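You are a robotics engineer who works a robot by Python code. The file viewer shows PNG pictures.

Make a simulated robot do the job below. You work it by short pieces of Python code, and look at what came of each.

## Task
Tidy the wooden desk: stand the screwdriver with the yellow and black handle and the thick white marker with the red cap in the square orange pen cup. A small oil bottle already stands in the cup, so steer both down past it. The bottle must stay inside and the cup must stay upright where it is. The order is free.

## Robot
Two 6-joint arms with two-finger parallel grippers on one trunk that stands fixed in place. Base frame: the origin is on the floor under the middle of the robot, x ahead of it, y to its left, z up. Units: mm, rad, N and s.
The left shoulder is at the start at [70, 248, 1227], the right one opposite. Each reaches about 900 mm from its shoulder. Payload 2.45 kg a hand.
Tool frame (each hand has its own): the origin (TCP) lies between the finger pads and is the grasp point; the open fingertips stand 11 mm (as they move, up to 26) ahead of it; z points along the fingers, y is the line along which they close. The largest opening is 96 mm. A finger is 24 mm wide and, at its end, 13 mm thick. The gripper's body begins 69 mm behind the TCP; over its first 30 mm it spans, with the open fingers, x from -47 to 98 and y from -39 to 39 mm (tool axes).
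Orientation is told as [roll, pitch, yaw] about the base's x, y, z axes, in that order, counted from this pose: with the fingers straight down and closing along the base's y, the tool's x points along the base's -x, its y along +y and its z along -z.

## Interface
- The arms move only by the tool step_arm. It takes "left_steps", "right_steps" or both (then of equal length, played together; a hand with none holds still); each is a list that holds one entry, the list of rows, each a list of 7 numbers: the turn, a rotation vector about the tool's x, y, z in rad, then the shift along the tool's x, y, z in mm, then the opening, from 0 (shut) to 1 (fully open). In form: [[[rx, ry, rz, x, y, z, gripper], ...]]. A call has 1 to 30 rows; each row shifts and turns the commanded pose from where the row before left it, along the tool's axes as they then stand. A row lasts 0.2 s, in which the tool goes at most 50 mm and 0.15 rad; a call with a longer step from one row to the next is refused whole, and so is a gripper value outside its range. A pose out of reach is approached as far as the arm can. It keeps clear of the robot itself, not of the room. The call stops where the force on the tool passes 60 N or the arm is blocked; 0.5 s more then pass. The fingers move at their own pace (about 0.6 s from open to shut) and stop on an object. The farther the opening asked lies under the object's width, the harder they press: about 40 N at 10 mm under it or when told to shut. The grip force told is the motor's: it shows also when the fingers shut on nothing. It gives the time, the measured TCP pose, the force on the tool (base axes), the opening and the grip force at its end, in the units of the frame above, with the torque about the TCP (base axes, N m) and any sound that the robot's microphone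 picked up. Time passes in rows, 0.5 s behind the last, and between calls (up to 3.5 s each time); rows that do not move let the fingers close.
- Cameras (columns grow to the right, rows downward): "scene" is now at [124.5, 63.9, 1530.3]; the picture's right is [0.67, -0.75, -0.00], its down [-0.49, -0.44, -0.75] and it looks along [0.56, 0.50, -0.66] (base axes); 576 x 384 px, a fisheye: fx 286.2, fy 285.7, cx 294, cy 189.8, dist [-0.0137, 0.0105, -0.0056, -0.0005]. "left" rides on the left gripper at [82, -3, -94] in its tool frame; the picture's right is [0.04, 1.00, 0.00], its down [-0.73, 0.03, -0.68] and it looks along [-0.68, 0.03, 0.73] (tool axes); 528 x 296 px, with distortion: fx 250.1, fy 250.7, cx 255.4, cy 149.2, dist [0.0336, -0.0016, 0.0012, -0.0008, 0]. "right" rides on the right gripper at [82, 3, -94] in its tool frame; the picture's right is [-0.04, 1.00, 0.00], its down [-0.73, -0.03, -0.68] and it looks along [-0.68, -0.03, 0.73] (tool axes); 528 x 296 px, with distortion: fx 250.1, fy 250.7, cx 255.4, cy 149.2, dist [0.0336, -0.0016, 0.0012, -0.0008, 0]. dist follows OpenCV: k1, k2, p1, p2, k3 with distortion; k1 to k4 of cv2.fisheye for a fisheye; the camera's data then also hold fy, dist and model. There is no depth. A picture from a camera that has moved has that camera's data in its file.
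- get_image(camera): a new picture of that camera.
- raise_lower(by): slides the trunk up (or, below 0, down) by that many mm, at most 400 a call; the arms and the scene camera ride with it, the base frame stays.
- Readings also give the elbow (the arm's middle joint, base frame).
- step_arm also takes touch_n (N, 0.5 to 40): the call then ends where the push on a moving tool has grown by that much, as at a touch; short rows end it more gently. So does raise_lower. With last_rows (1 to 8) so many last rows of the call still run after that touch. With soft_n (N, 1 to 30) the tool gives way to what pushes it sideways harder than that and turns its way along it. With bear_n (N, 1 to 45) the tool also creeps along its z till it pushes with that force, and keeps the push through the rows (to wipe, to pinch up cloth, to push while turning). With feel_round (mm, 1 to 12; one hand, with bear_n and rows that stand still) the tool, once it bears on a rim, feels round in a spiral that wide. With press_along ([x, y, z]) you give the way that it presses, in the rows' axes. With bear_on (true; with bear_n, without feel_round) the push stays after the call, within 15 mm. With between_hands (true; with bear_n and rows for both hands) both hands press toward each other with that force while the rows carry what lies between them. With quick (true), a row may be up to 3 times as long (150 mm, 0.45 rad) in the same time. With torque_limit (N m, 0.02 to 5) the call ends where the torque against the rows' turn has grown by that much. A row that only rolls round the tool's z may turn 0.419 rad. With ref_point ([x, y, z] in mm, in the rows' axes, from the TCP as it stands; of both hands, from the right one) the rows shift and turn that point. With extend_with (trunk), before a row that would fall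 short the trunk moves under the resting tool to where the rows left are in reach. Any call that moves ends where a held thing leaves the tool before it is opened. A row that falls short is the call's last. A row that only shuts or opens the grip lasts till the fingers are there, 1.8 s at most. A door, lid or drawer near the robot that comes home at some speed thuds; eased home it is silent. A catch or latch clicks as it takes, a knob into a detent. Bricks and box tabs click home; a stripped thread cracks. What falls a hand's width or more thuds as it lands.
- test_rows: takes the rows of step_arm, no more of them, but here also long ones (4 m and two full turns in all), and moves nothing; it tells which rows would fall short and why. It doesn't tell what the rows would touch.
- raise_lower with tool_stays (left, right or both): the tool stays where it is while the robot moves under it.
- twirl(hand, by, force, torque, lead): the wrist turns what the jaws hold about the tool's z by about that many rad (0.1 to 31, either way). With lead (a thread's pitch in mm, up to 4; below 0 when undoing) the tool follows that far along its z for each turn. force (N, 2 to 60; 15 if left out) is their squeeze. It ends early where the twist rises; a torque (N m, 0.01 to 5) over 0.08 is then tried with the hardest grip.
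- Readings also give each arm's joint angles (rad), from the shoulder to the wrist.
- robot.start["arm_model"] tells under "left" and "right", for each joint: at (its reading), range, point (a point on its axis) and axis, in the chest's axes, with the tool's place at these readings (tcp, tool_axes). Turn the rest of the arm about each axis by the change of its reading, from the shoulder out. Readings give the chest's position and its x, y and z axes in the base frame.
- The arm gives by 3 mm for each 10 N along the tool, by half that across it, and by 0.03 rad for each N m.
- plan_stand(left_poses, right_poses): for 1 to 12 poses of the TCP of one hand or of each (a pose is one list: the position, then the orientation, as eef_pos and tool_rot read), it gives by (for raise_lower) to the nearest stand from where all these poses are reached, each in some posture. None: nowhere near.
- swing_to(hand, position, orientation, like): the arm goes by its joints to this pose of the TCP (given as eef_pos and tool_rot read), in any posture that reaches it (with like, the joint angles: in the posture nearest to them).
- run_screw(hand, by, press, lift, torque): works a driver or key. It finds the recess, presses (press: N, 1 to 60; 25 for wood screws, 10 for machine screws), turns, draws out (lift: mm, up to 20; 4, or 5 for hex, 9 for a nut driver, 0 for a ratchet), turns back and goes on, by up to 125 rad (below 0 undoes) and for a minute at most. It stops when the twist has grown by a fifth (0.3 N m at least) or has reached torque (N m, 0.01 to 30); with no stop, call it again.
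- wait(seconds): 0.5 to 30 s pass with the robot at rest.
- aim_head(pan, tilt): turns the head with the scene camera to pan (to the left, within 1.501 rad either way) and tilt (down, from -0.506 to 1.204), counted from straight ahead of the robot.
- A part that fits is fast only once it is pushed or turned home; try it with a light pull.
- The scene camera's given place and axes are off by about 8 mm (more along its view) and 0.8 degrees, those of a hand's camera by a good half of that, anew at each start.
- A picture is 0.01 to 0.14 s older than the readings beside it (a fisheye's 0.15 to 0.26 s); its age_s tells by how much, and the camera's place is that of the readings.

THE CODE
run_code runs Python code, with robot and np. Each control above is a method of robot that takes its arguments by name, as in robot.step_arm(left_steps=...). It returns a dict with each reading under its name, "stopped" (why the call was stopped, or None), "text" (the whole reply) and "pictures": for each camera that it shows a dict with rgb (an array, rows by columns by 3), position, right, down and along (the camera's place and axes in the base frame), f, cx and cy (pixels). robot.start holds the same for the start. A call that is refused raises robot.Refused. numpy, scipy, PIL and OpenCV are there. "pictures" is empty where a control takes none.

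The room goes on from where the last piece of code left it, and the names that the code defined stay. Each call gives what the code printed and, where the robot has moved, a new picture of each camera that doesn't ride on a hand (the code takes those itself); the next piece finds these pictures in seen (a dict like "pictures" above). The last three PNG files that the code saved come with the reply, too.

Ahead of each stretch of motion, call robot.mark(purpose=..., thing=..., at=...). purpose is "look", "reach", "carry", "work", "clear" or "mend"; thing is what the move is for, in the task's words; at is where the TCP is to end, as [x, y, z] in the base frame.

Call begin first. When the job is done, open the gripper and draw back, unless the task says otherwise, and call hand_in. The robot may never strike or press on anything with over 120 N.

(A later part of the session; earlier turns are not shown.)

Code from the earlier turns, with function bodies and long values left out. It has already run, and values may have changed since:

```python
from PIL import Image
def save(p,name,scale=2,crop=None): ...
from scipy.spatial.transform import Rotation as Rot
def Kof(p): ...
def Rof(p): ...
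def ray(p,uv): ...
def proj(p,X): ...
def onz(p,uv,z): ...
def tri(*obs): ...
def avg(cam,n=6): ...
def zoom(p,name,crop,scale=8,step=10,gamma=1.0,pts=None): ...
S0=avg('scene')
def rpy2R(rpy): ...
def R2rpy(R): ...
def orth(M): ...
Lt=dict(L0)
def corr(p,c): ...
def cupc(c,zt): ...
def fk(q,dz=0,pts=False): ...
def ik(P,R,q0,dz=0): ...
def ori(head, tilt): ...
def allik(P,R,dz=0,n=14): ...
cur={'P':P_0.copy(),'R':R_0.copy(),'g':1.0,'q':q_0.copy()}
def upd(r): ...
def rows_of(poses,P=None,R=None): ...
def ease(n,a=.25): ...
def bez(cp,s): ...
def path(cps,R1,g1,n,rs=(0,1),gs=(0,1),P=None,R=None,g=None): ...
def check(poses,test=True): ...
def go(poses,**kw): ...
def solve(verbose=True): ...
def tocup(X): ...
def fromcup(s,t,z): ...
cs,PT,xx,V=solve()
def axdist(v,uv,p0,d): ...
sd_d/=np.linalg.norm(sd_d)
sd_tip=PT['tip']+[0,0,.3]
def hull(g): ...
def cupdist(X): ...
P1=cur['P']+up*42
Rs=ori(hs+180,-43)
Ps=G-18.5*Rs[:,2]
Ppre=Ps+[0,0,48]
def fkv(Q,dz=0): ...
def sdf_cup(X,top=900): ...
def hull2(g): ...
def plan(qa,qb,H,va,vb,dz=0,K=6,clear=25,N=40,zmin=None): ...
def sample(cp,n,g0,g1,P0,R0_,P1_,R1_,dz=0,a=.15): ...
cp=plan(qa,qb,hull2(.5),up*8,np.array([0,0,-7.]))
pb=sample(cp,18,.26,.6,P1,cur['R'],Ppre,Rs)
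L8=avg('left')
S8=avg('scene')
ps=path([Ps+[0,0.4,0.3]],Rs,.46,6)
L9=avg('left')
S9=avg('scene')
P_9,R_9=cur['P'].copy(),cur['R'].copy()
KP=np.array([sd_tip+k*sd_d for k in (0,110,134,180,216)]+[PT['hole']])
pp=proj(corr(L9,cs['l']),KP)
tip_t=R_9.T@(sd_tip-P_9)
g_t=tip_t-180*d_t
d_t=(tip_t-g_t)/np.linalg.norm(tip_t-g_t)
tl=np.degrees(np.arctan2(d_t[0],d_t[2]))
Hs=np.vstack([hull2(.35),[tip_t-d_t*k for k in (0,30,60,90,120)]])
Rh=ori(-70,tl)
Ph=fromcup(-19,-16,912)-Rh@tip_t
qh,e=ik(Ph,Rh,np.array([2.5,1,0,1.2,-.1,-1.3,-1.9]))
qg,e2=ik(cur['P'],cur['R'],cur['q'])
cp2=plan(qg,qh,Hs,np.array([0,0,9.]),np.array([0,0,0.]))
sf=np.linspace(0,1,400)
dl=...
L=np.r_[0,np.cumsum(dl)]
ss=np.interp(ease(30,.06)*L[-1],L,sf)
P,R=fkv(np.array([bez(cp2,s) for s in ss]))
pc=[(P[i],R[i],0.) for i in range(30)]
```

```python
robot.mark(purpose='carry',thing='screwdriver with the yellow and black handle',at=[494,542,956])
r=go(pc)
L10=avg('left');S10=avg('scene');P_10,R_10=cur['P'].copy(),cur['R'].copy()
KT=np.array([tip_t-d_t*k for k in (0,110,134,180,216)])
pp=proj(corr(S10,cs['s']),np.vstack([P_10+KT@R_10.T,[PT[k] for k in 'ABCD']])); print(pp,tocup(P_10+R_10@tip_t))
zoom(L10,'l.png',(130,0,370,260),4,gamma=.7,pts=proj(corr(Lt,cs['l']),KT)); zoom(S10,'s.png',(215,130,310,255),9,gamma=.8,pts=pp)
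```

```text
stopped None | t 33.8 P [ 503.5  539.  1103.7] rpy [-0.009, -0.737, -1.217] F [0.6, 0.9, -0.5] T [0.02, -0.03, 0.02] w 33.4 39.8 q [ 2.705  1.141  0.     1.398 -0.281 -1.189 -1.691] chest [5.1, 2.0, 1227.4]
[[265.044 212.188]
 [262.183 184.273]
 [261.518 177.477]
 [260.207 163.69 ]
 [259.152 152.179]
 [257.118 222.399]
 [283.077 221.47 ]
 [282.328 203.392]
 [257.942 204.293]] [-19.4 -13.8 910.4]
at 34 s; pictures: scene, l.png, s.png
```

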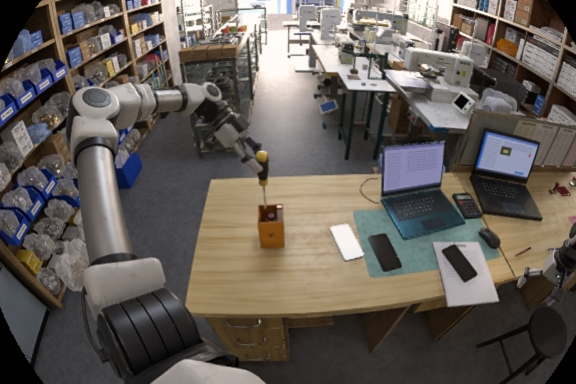

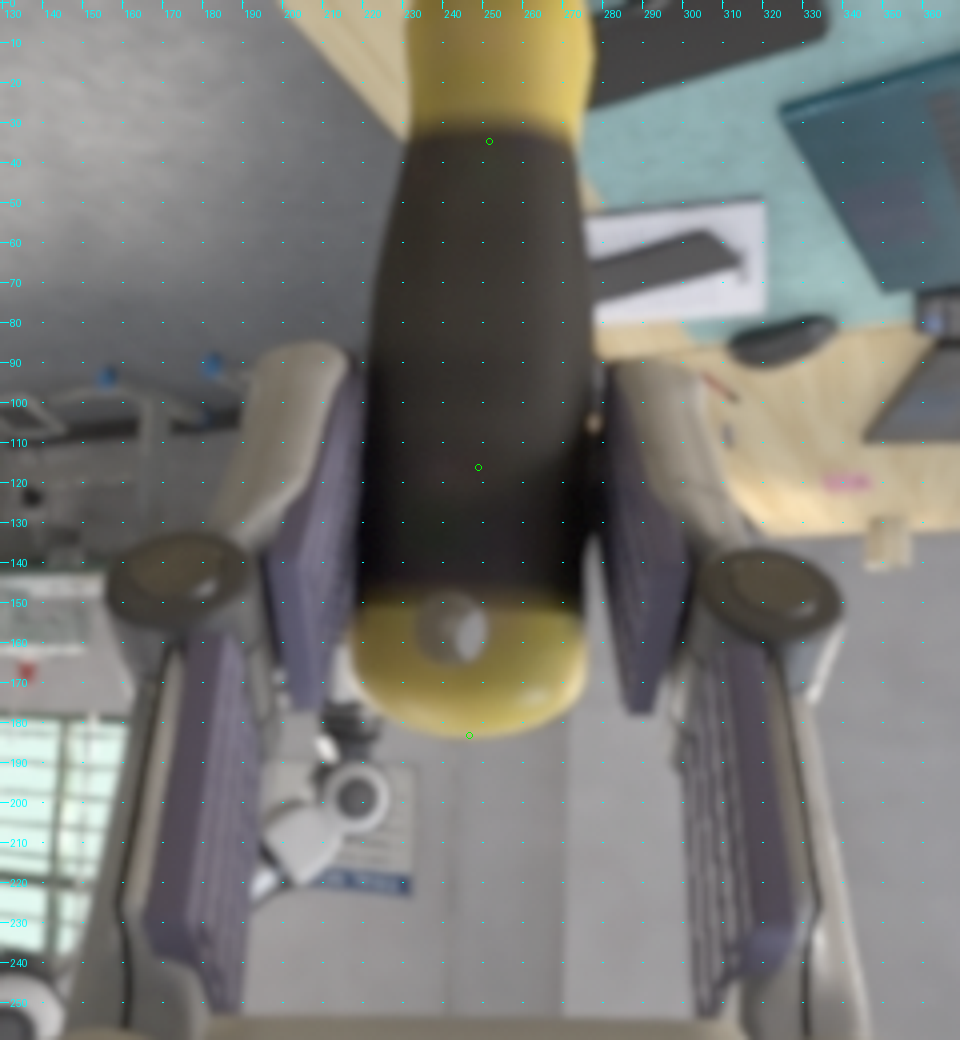

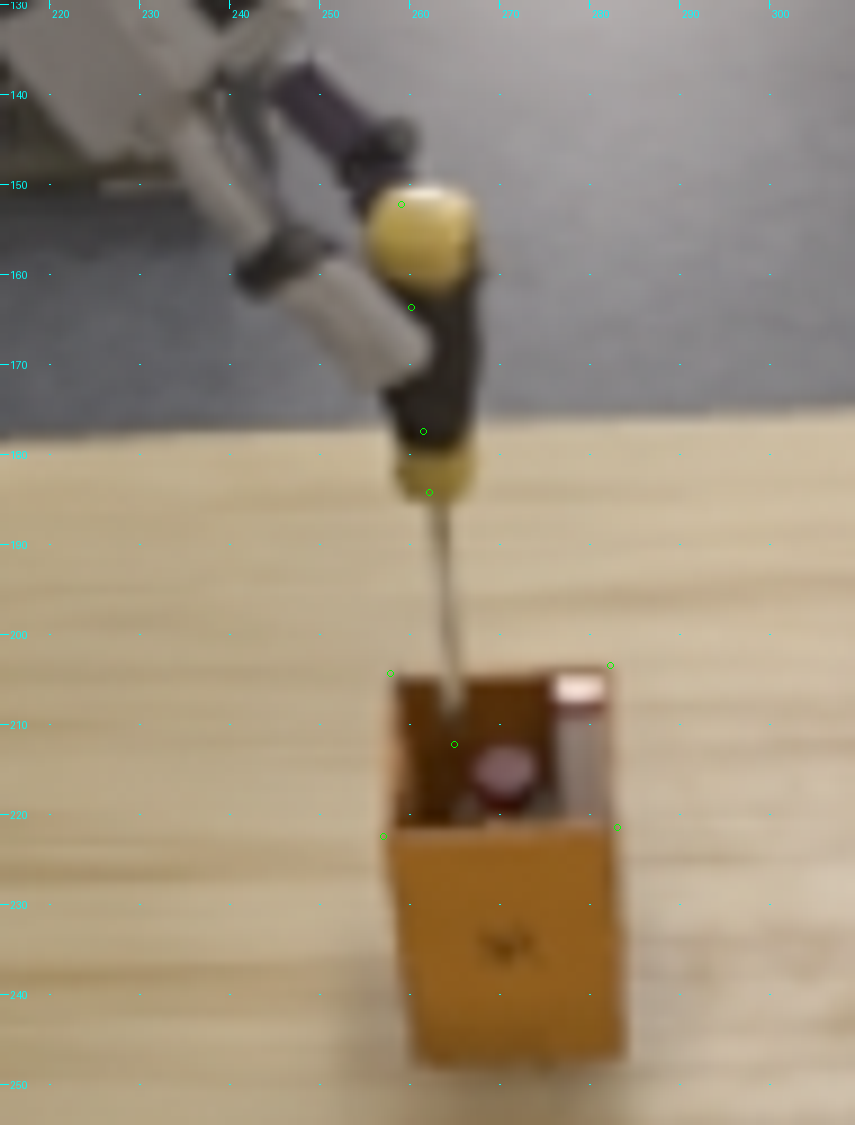

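```python
n_t=np.array([-d_t[2],0,d_t[0]]); print(R_10@n_t)
g_t=g_t+n_t*2.5; d_t=(tip_t-g_t)/np.linalg.norm(tip_t-g_t); KT=np.array([tip_t-d_t*k for k in (0,110,124,180,216)])
tipF=fromcup(-14.5,-11,762); u=fromcup(-19.5,-19.5,886)-tipF; u/=np.linalg.norm(u)
u0=-Rh@d_t; ax=np.cross(u0,u); Rf=Rot.from_rotvec(ax/np.linalg.norm(ax)*np.arcsin(np.linalg.norm(ax))).as_matrix()@Rh
Pm=tipF+[0,0,22]-Rf@tip_t
ps=path([Pm],Rf,0,11,rs=(.1,1))
for p,R,g in ps: print(tocup(p+R@tip_t),tocup(p+R@KT[2]),int(sdf_cup(p+hull2(.35)@R.T,888).min()))
t=robot.test_rows(left_steps=[rows_of(ps+[(Pm-[0,0,28],Rf,0)])])['text']; print(t)
if 'every row' in t:
    r=go(ps)
    S11=avg('scene');L11=avg('left')
    pp=proj(corr(S11,cs['s']),np.vstack([cur['P']+KT@cur['R'].T,[PT[k] for k in 'ABCD']])); print([tocup(cur['P']+cur['R']@k) for k in KT])
    zoom(S11,'s.png',(215,150,310,255),10,gamma=.8,pts=pp); zoom(L11,'l.png',(0,0,528,296),2,step=50,pts=proj(corr(L11,cs['l']),[PT[k] for k in 'BC']))
```

```text
[ 0.341 -0.94   0.003]
[-19.5 -14.2 906.5] [ -20.2  -13.1 1030.5] 183
[-19.6 -15.  897.2] [ -20.3  -13.9 1021.2] 174
[-19.  -14.5 883.3] [ -20.2  -14.6 1007.3] 160
[-18.3 -14.  868.7] [-20.1 -15.3 992.7] 145
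[-17.7 -13.5 854.1] [-20.  -16.  978.1] 130
[-17.  -13.  839.6] [-19.9 -16.7 963.5] 115
[-16.3 -12.4 825. ] [-19.8 -17.5 948.9] 101
[-15.7 -11.9 810.5] [-19.7 -18.2 934.3] 86
[-15.1 -11.4 796.8] [-19.6 -18.8 920.5] 72
[-14.7 -11.1 787.8] [-19.5 -19.3 911.4] 62
[-14.5 -11.  784. ] [-19.5 -19.5 907.6] 58
every row is in reach
stopped None | t 36.3 P [493.3 545.9 975.5] rpy [0.083, -0.786, -1.278] F [0.8, 0.6, -1.5] T [0.03, 0.01, 0.03] w 33.4 39.6 q [ 2.367  1.178  0.     1.377 -0.037 -0.993 -2.094] chest [5.2, 2.0, 1227.4]
[array([-14.4, -11.7, 783.6]), array([-19.2, -18.8, 893.2]), array([-19.8, -19.7, 907.2]), array([-22.3, -23.4, 963. ]), array([-23.9, -25.7, 998.9])]
at 36 s; pictures: scene, s.png, l.png
```

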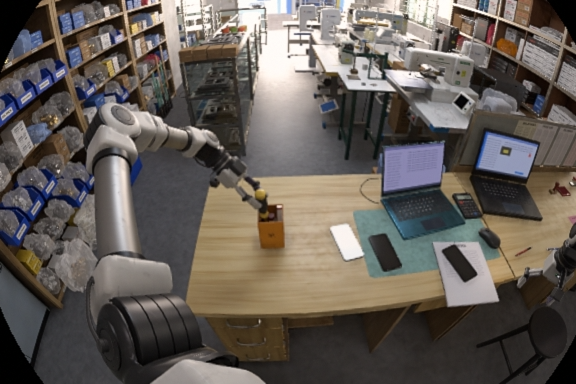

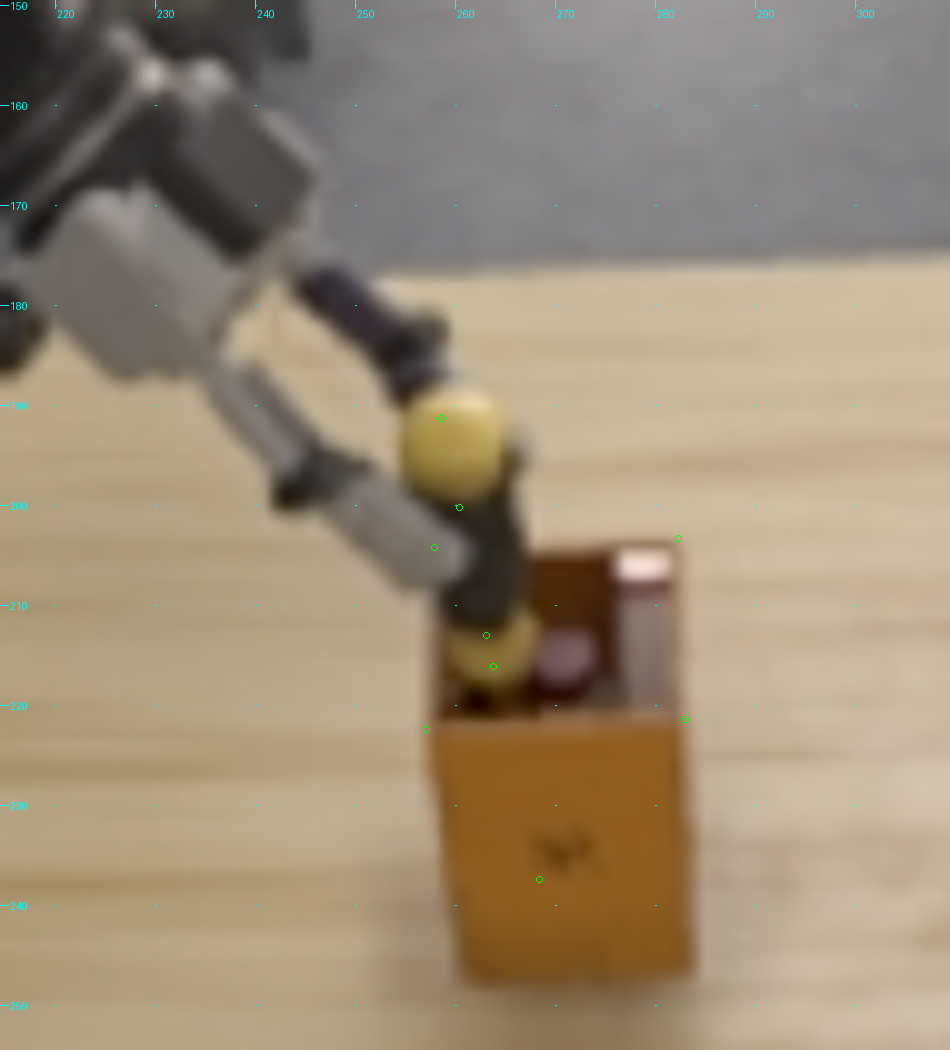

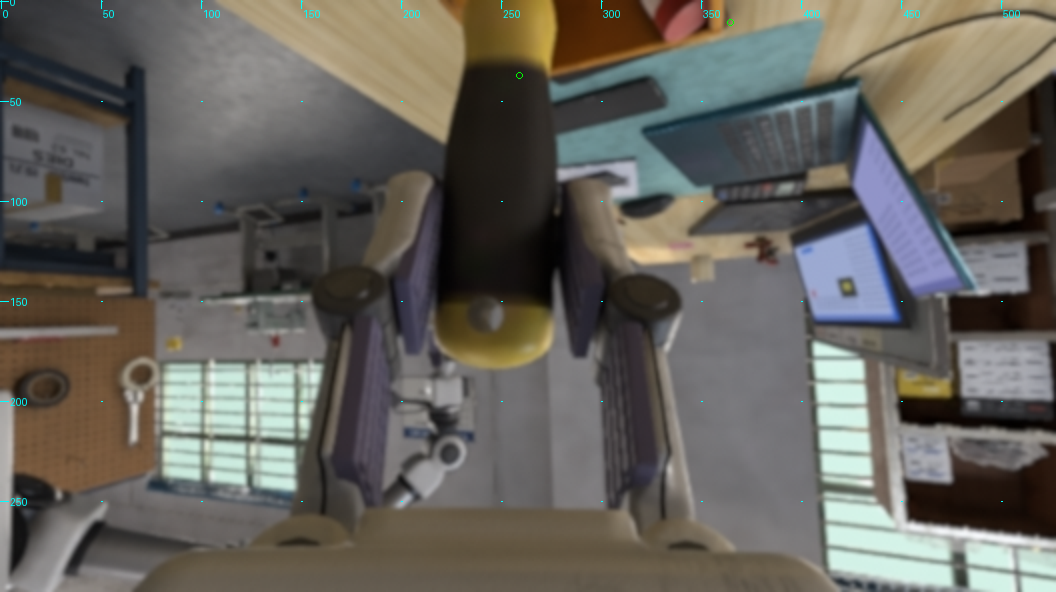

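```python
ps=[(cur['P']+[0,0,-h],cur['R'],0.) for h in (4,9,14,18,20.5,22.5,24,25)]
r=go(ps,touch_n=3); print([tocup(cur['P']+cur['R']@k) for k in KT])
S12=avg('scene');L12=avg('left')
pp=proj(corr(S12,cs['s']),np.vstack([cur['P']+KT@cur['R'].T,[PT[k] for k in 'ABCD']]))
zoom(S12,'s.png',(215,160,310,255),9,gamma=.8,pts=pp); zoom(L12,'l.png',(130,0,400,220),3,pts=proj(corr(L12,cs['l']),[PT[k] for k in 'BC']))
```

```text
stopped stopped in row 8 (left hand): the force on the tool changed by as much as was asked; the commanded pose now lies on the row's line, as far along as the tool got | t 38.3 P [494.1 546.8 953.3] rpy [0.083, -0.786, -1.279] F [0.1, -0.1, -0.2] T [0.03, 0.0, -0.04] w 33.4 39.4 q [ 2.271  1.143  0.     1.353  0.066 -0.981 -2.189] chest [5.4, 1.9, 1227.4]
[array([-13.3, -11.8, 761.4]), array([-18.1, -18.9, 871. ]), array([-18.7, -19.8, 885. ]), array([-21.1, -23.4, 940.8]), array([-22.7, -25.8, 976.7])]
at 38 s; pictures: scene, s.png, l.png
```

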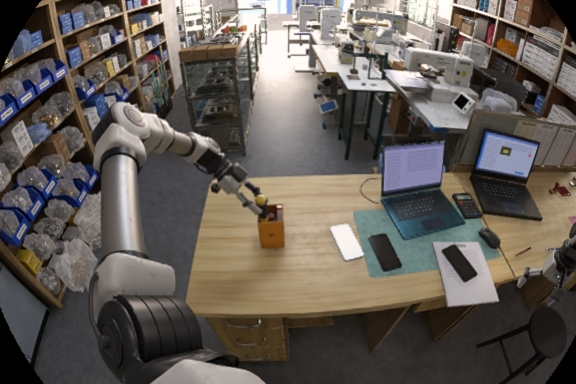

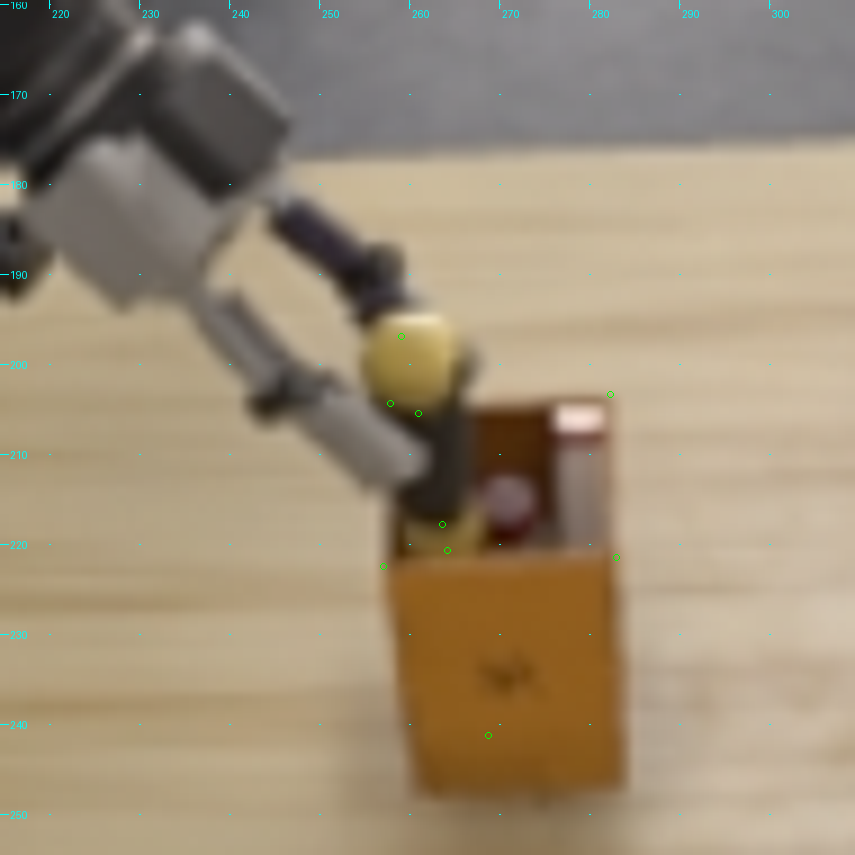

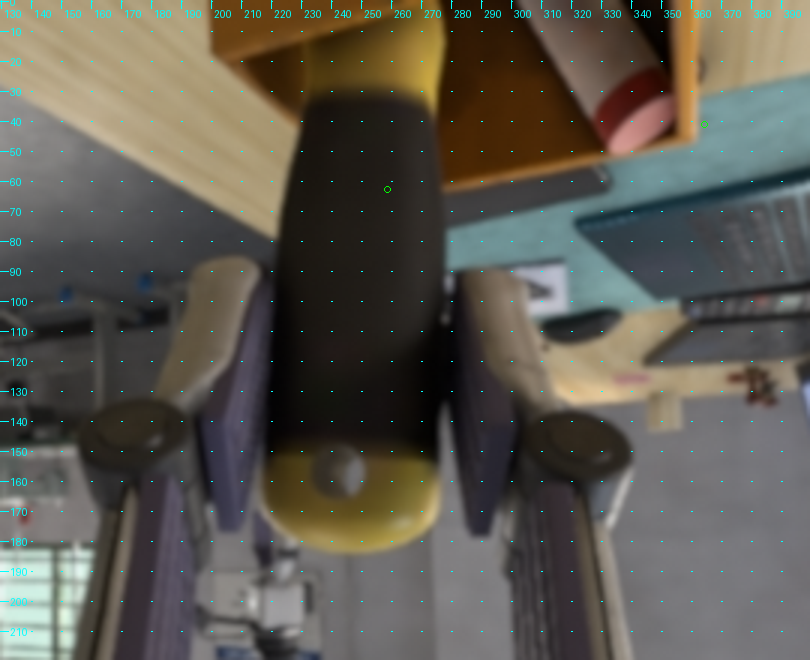

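```python
z=cur['R'][:,2]; Pz=cur['P']-115*z
ps=[(cur['P'],cur['R'],g) for g in (.41,.5,.65)]+path([Pz],cur['R'],.9,8,g=.65,gs=(0,.5))
t=robot.test_rows(left_steps=[rows_of(ps)])['text']; print(t)
if 'every row' in t:
    robot.mark(purpose='clear',thing='screwdriver with the yellow and black handle',at=[float(v) for v in Pz])
    r=go(ps); print(r['text'][-300:])
    S13=avg('scene');L13=avg('left')
    pp=proj(corr(S13,cs['s']),[PT[k] for k in ('A','B','C','D','Ab','Bb','cap')])
    zoom(S13,'s.png',(215,160,310,255),9,gamma=.8,pts=pp); zoom(L13,'l.png',(0,0,528,296),2,step=50)
```

```text
every row is in reach
stopped None | t 42.0 P [ 463.   620.1 1035. ] rpy [0.083, -0.786, -1.281] F [-0.1, -0.6, -0.6] T [0.03, 0.0, 0.02] w 86.6 0.2 q [ 2.623  1.328  0.     1.189 -0.316 -1.292 -1.941] chest [5.0, 2.1, 1227.4]
, -0.002]
right_elbow: [411.6, -246.8, 1387.6]
left joints allow a turn about the tool's z of: [1.047, -4.887]
trunk travel left (down, up): [-712.0, 128.0]
chest position: [5.0, 2.1, 1227.4]
chest axes: [[1.0, 0.0, -0.0038], [0.0, 1.0, -0.0021], [0.0038, 0.0021, 1.0]]
head pan, tilt: [0.728, 0.714]
at 42 s; pictures: scene, s.png, l.png
```

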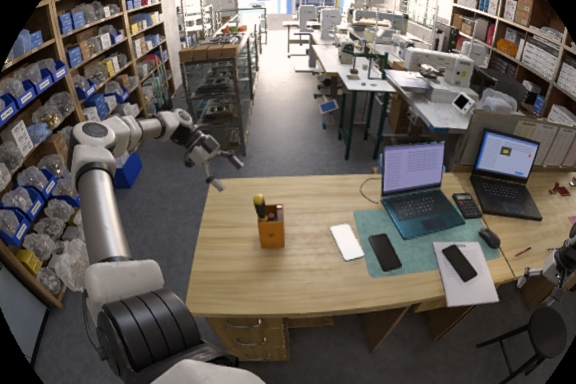

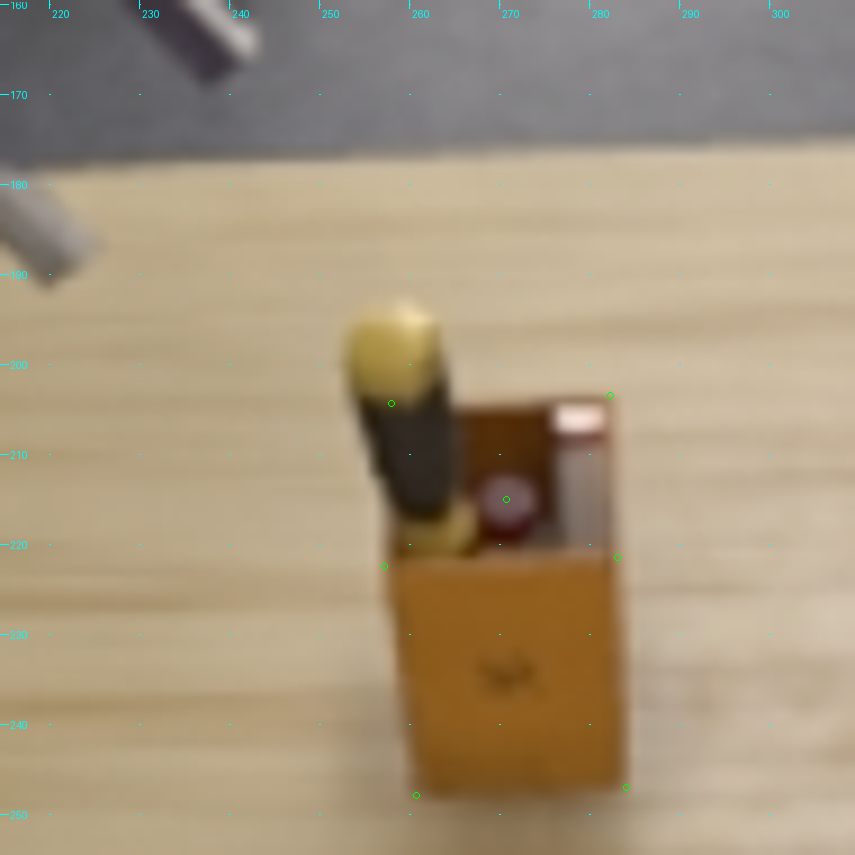

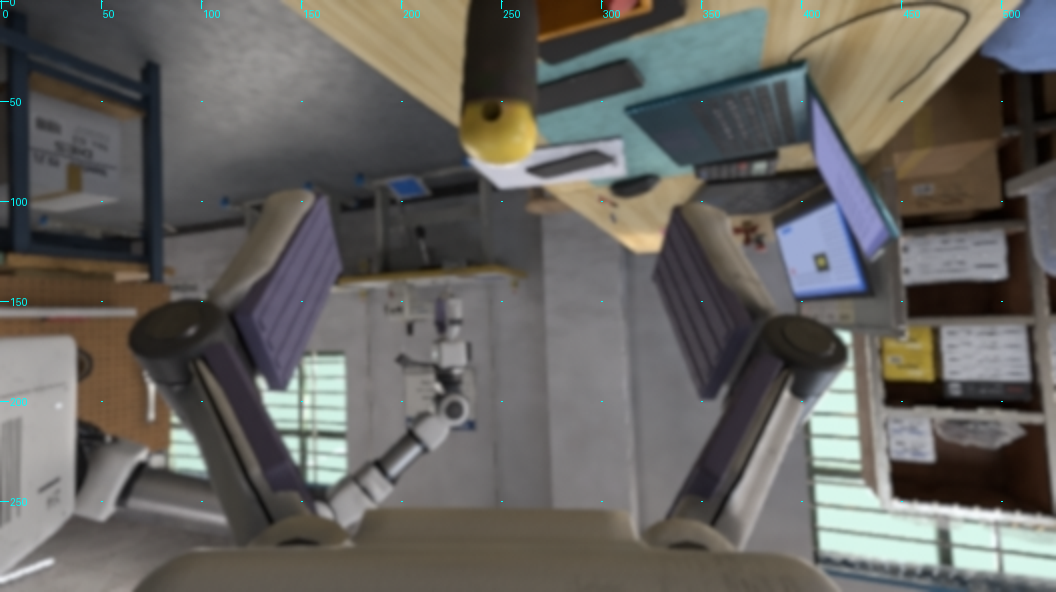

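```python
S14=avg('scene')
print(np.abs(S14['rgb'][185:255,245:295].astype(int)-S13['rgb'][185:255,245:295]).max())
im=np.vstack([S0['rgb'][120:330,180:576],S14['rgb'][120:330,180:576]]); Image.fromarray(im).resize((990,1050),Image.BICUBIC).save('cmp.png')
```

```text
2
at 42 s; pictures: cmp.png
```

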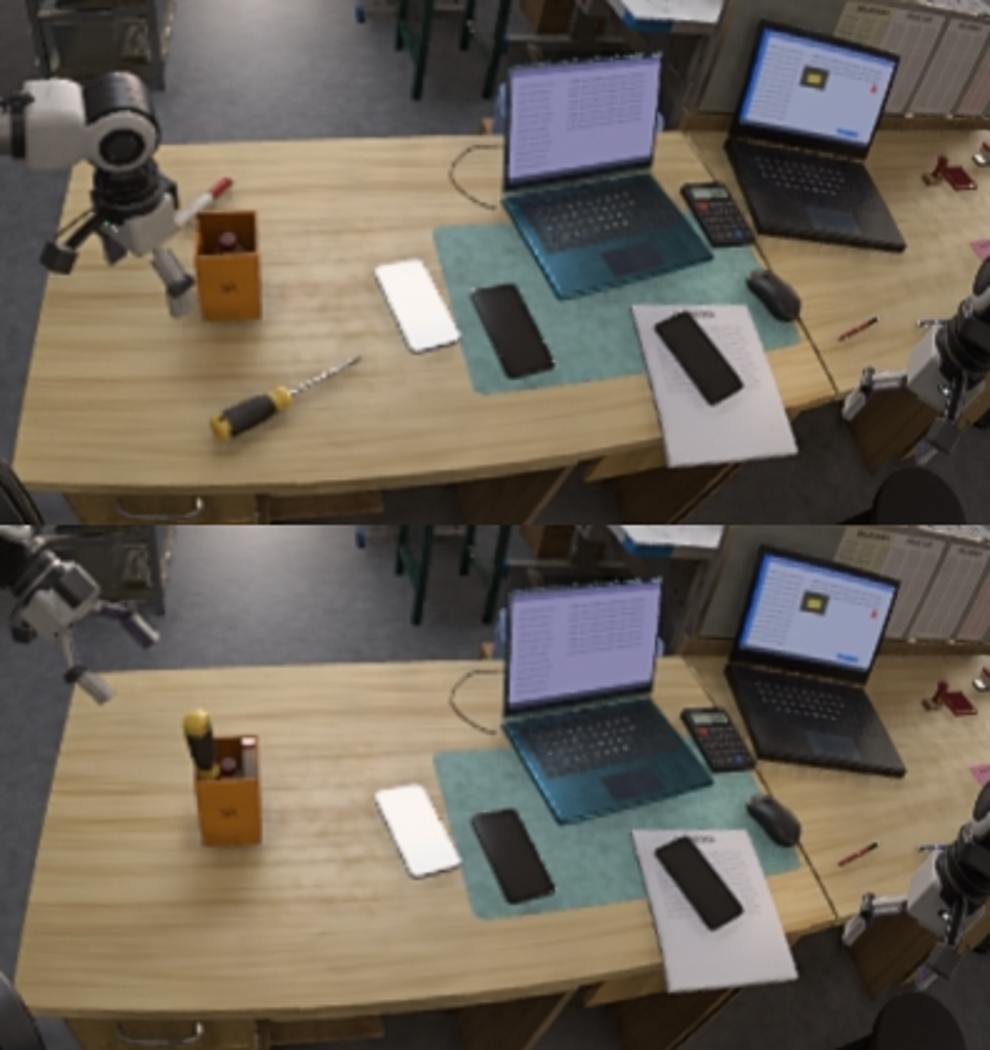

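Request:
hand_in()

```text
Handed in.
```

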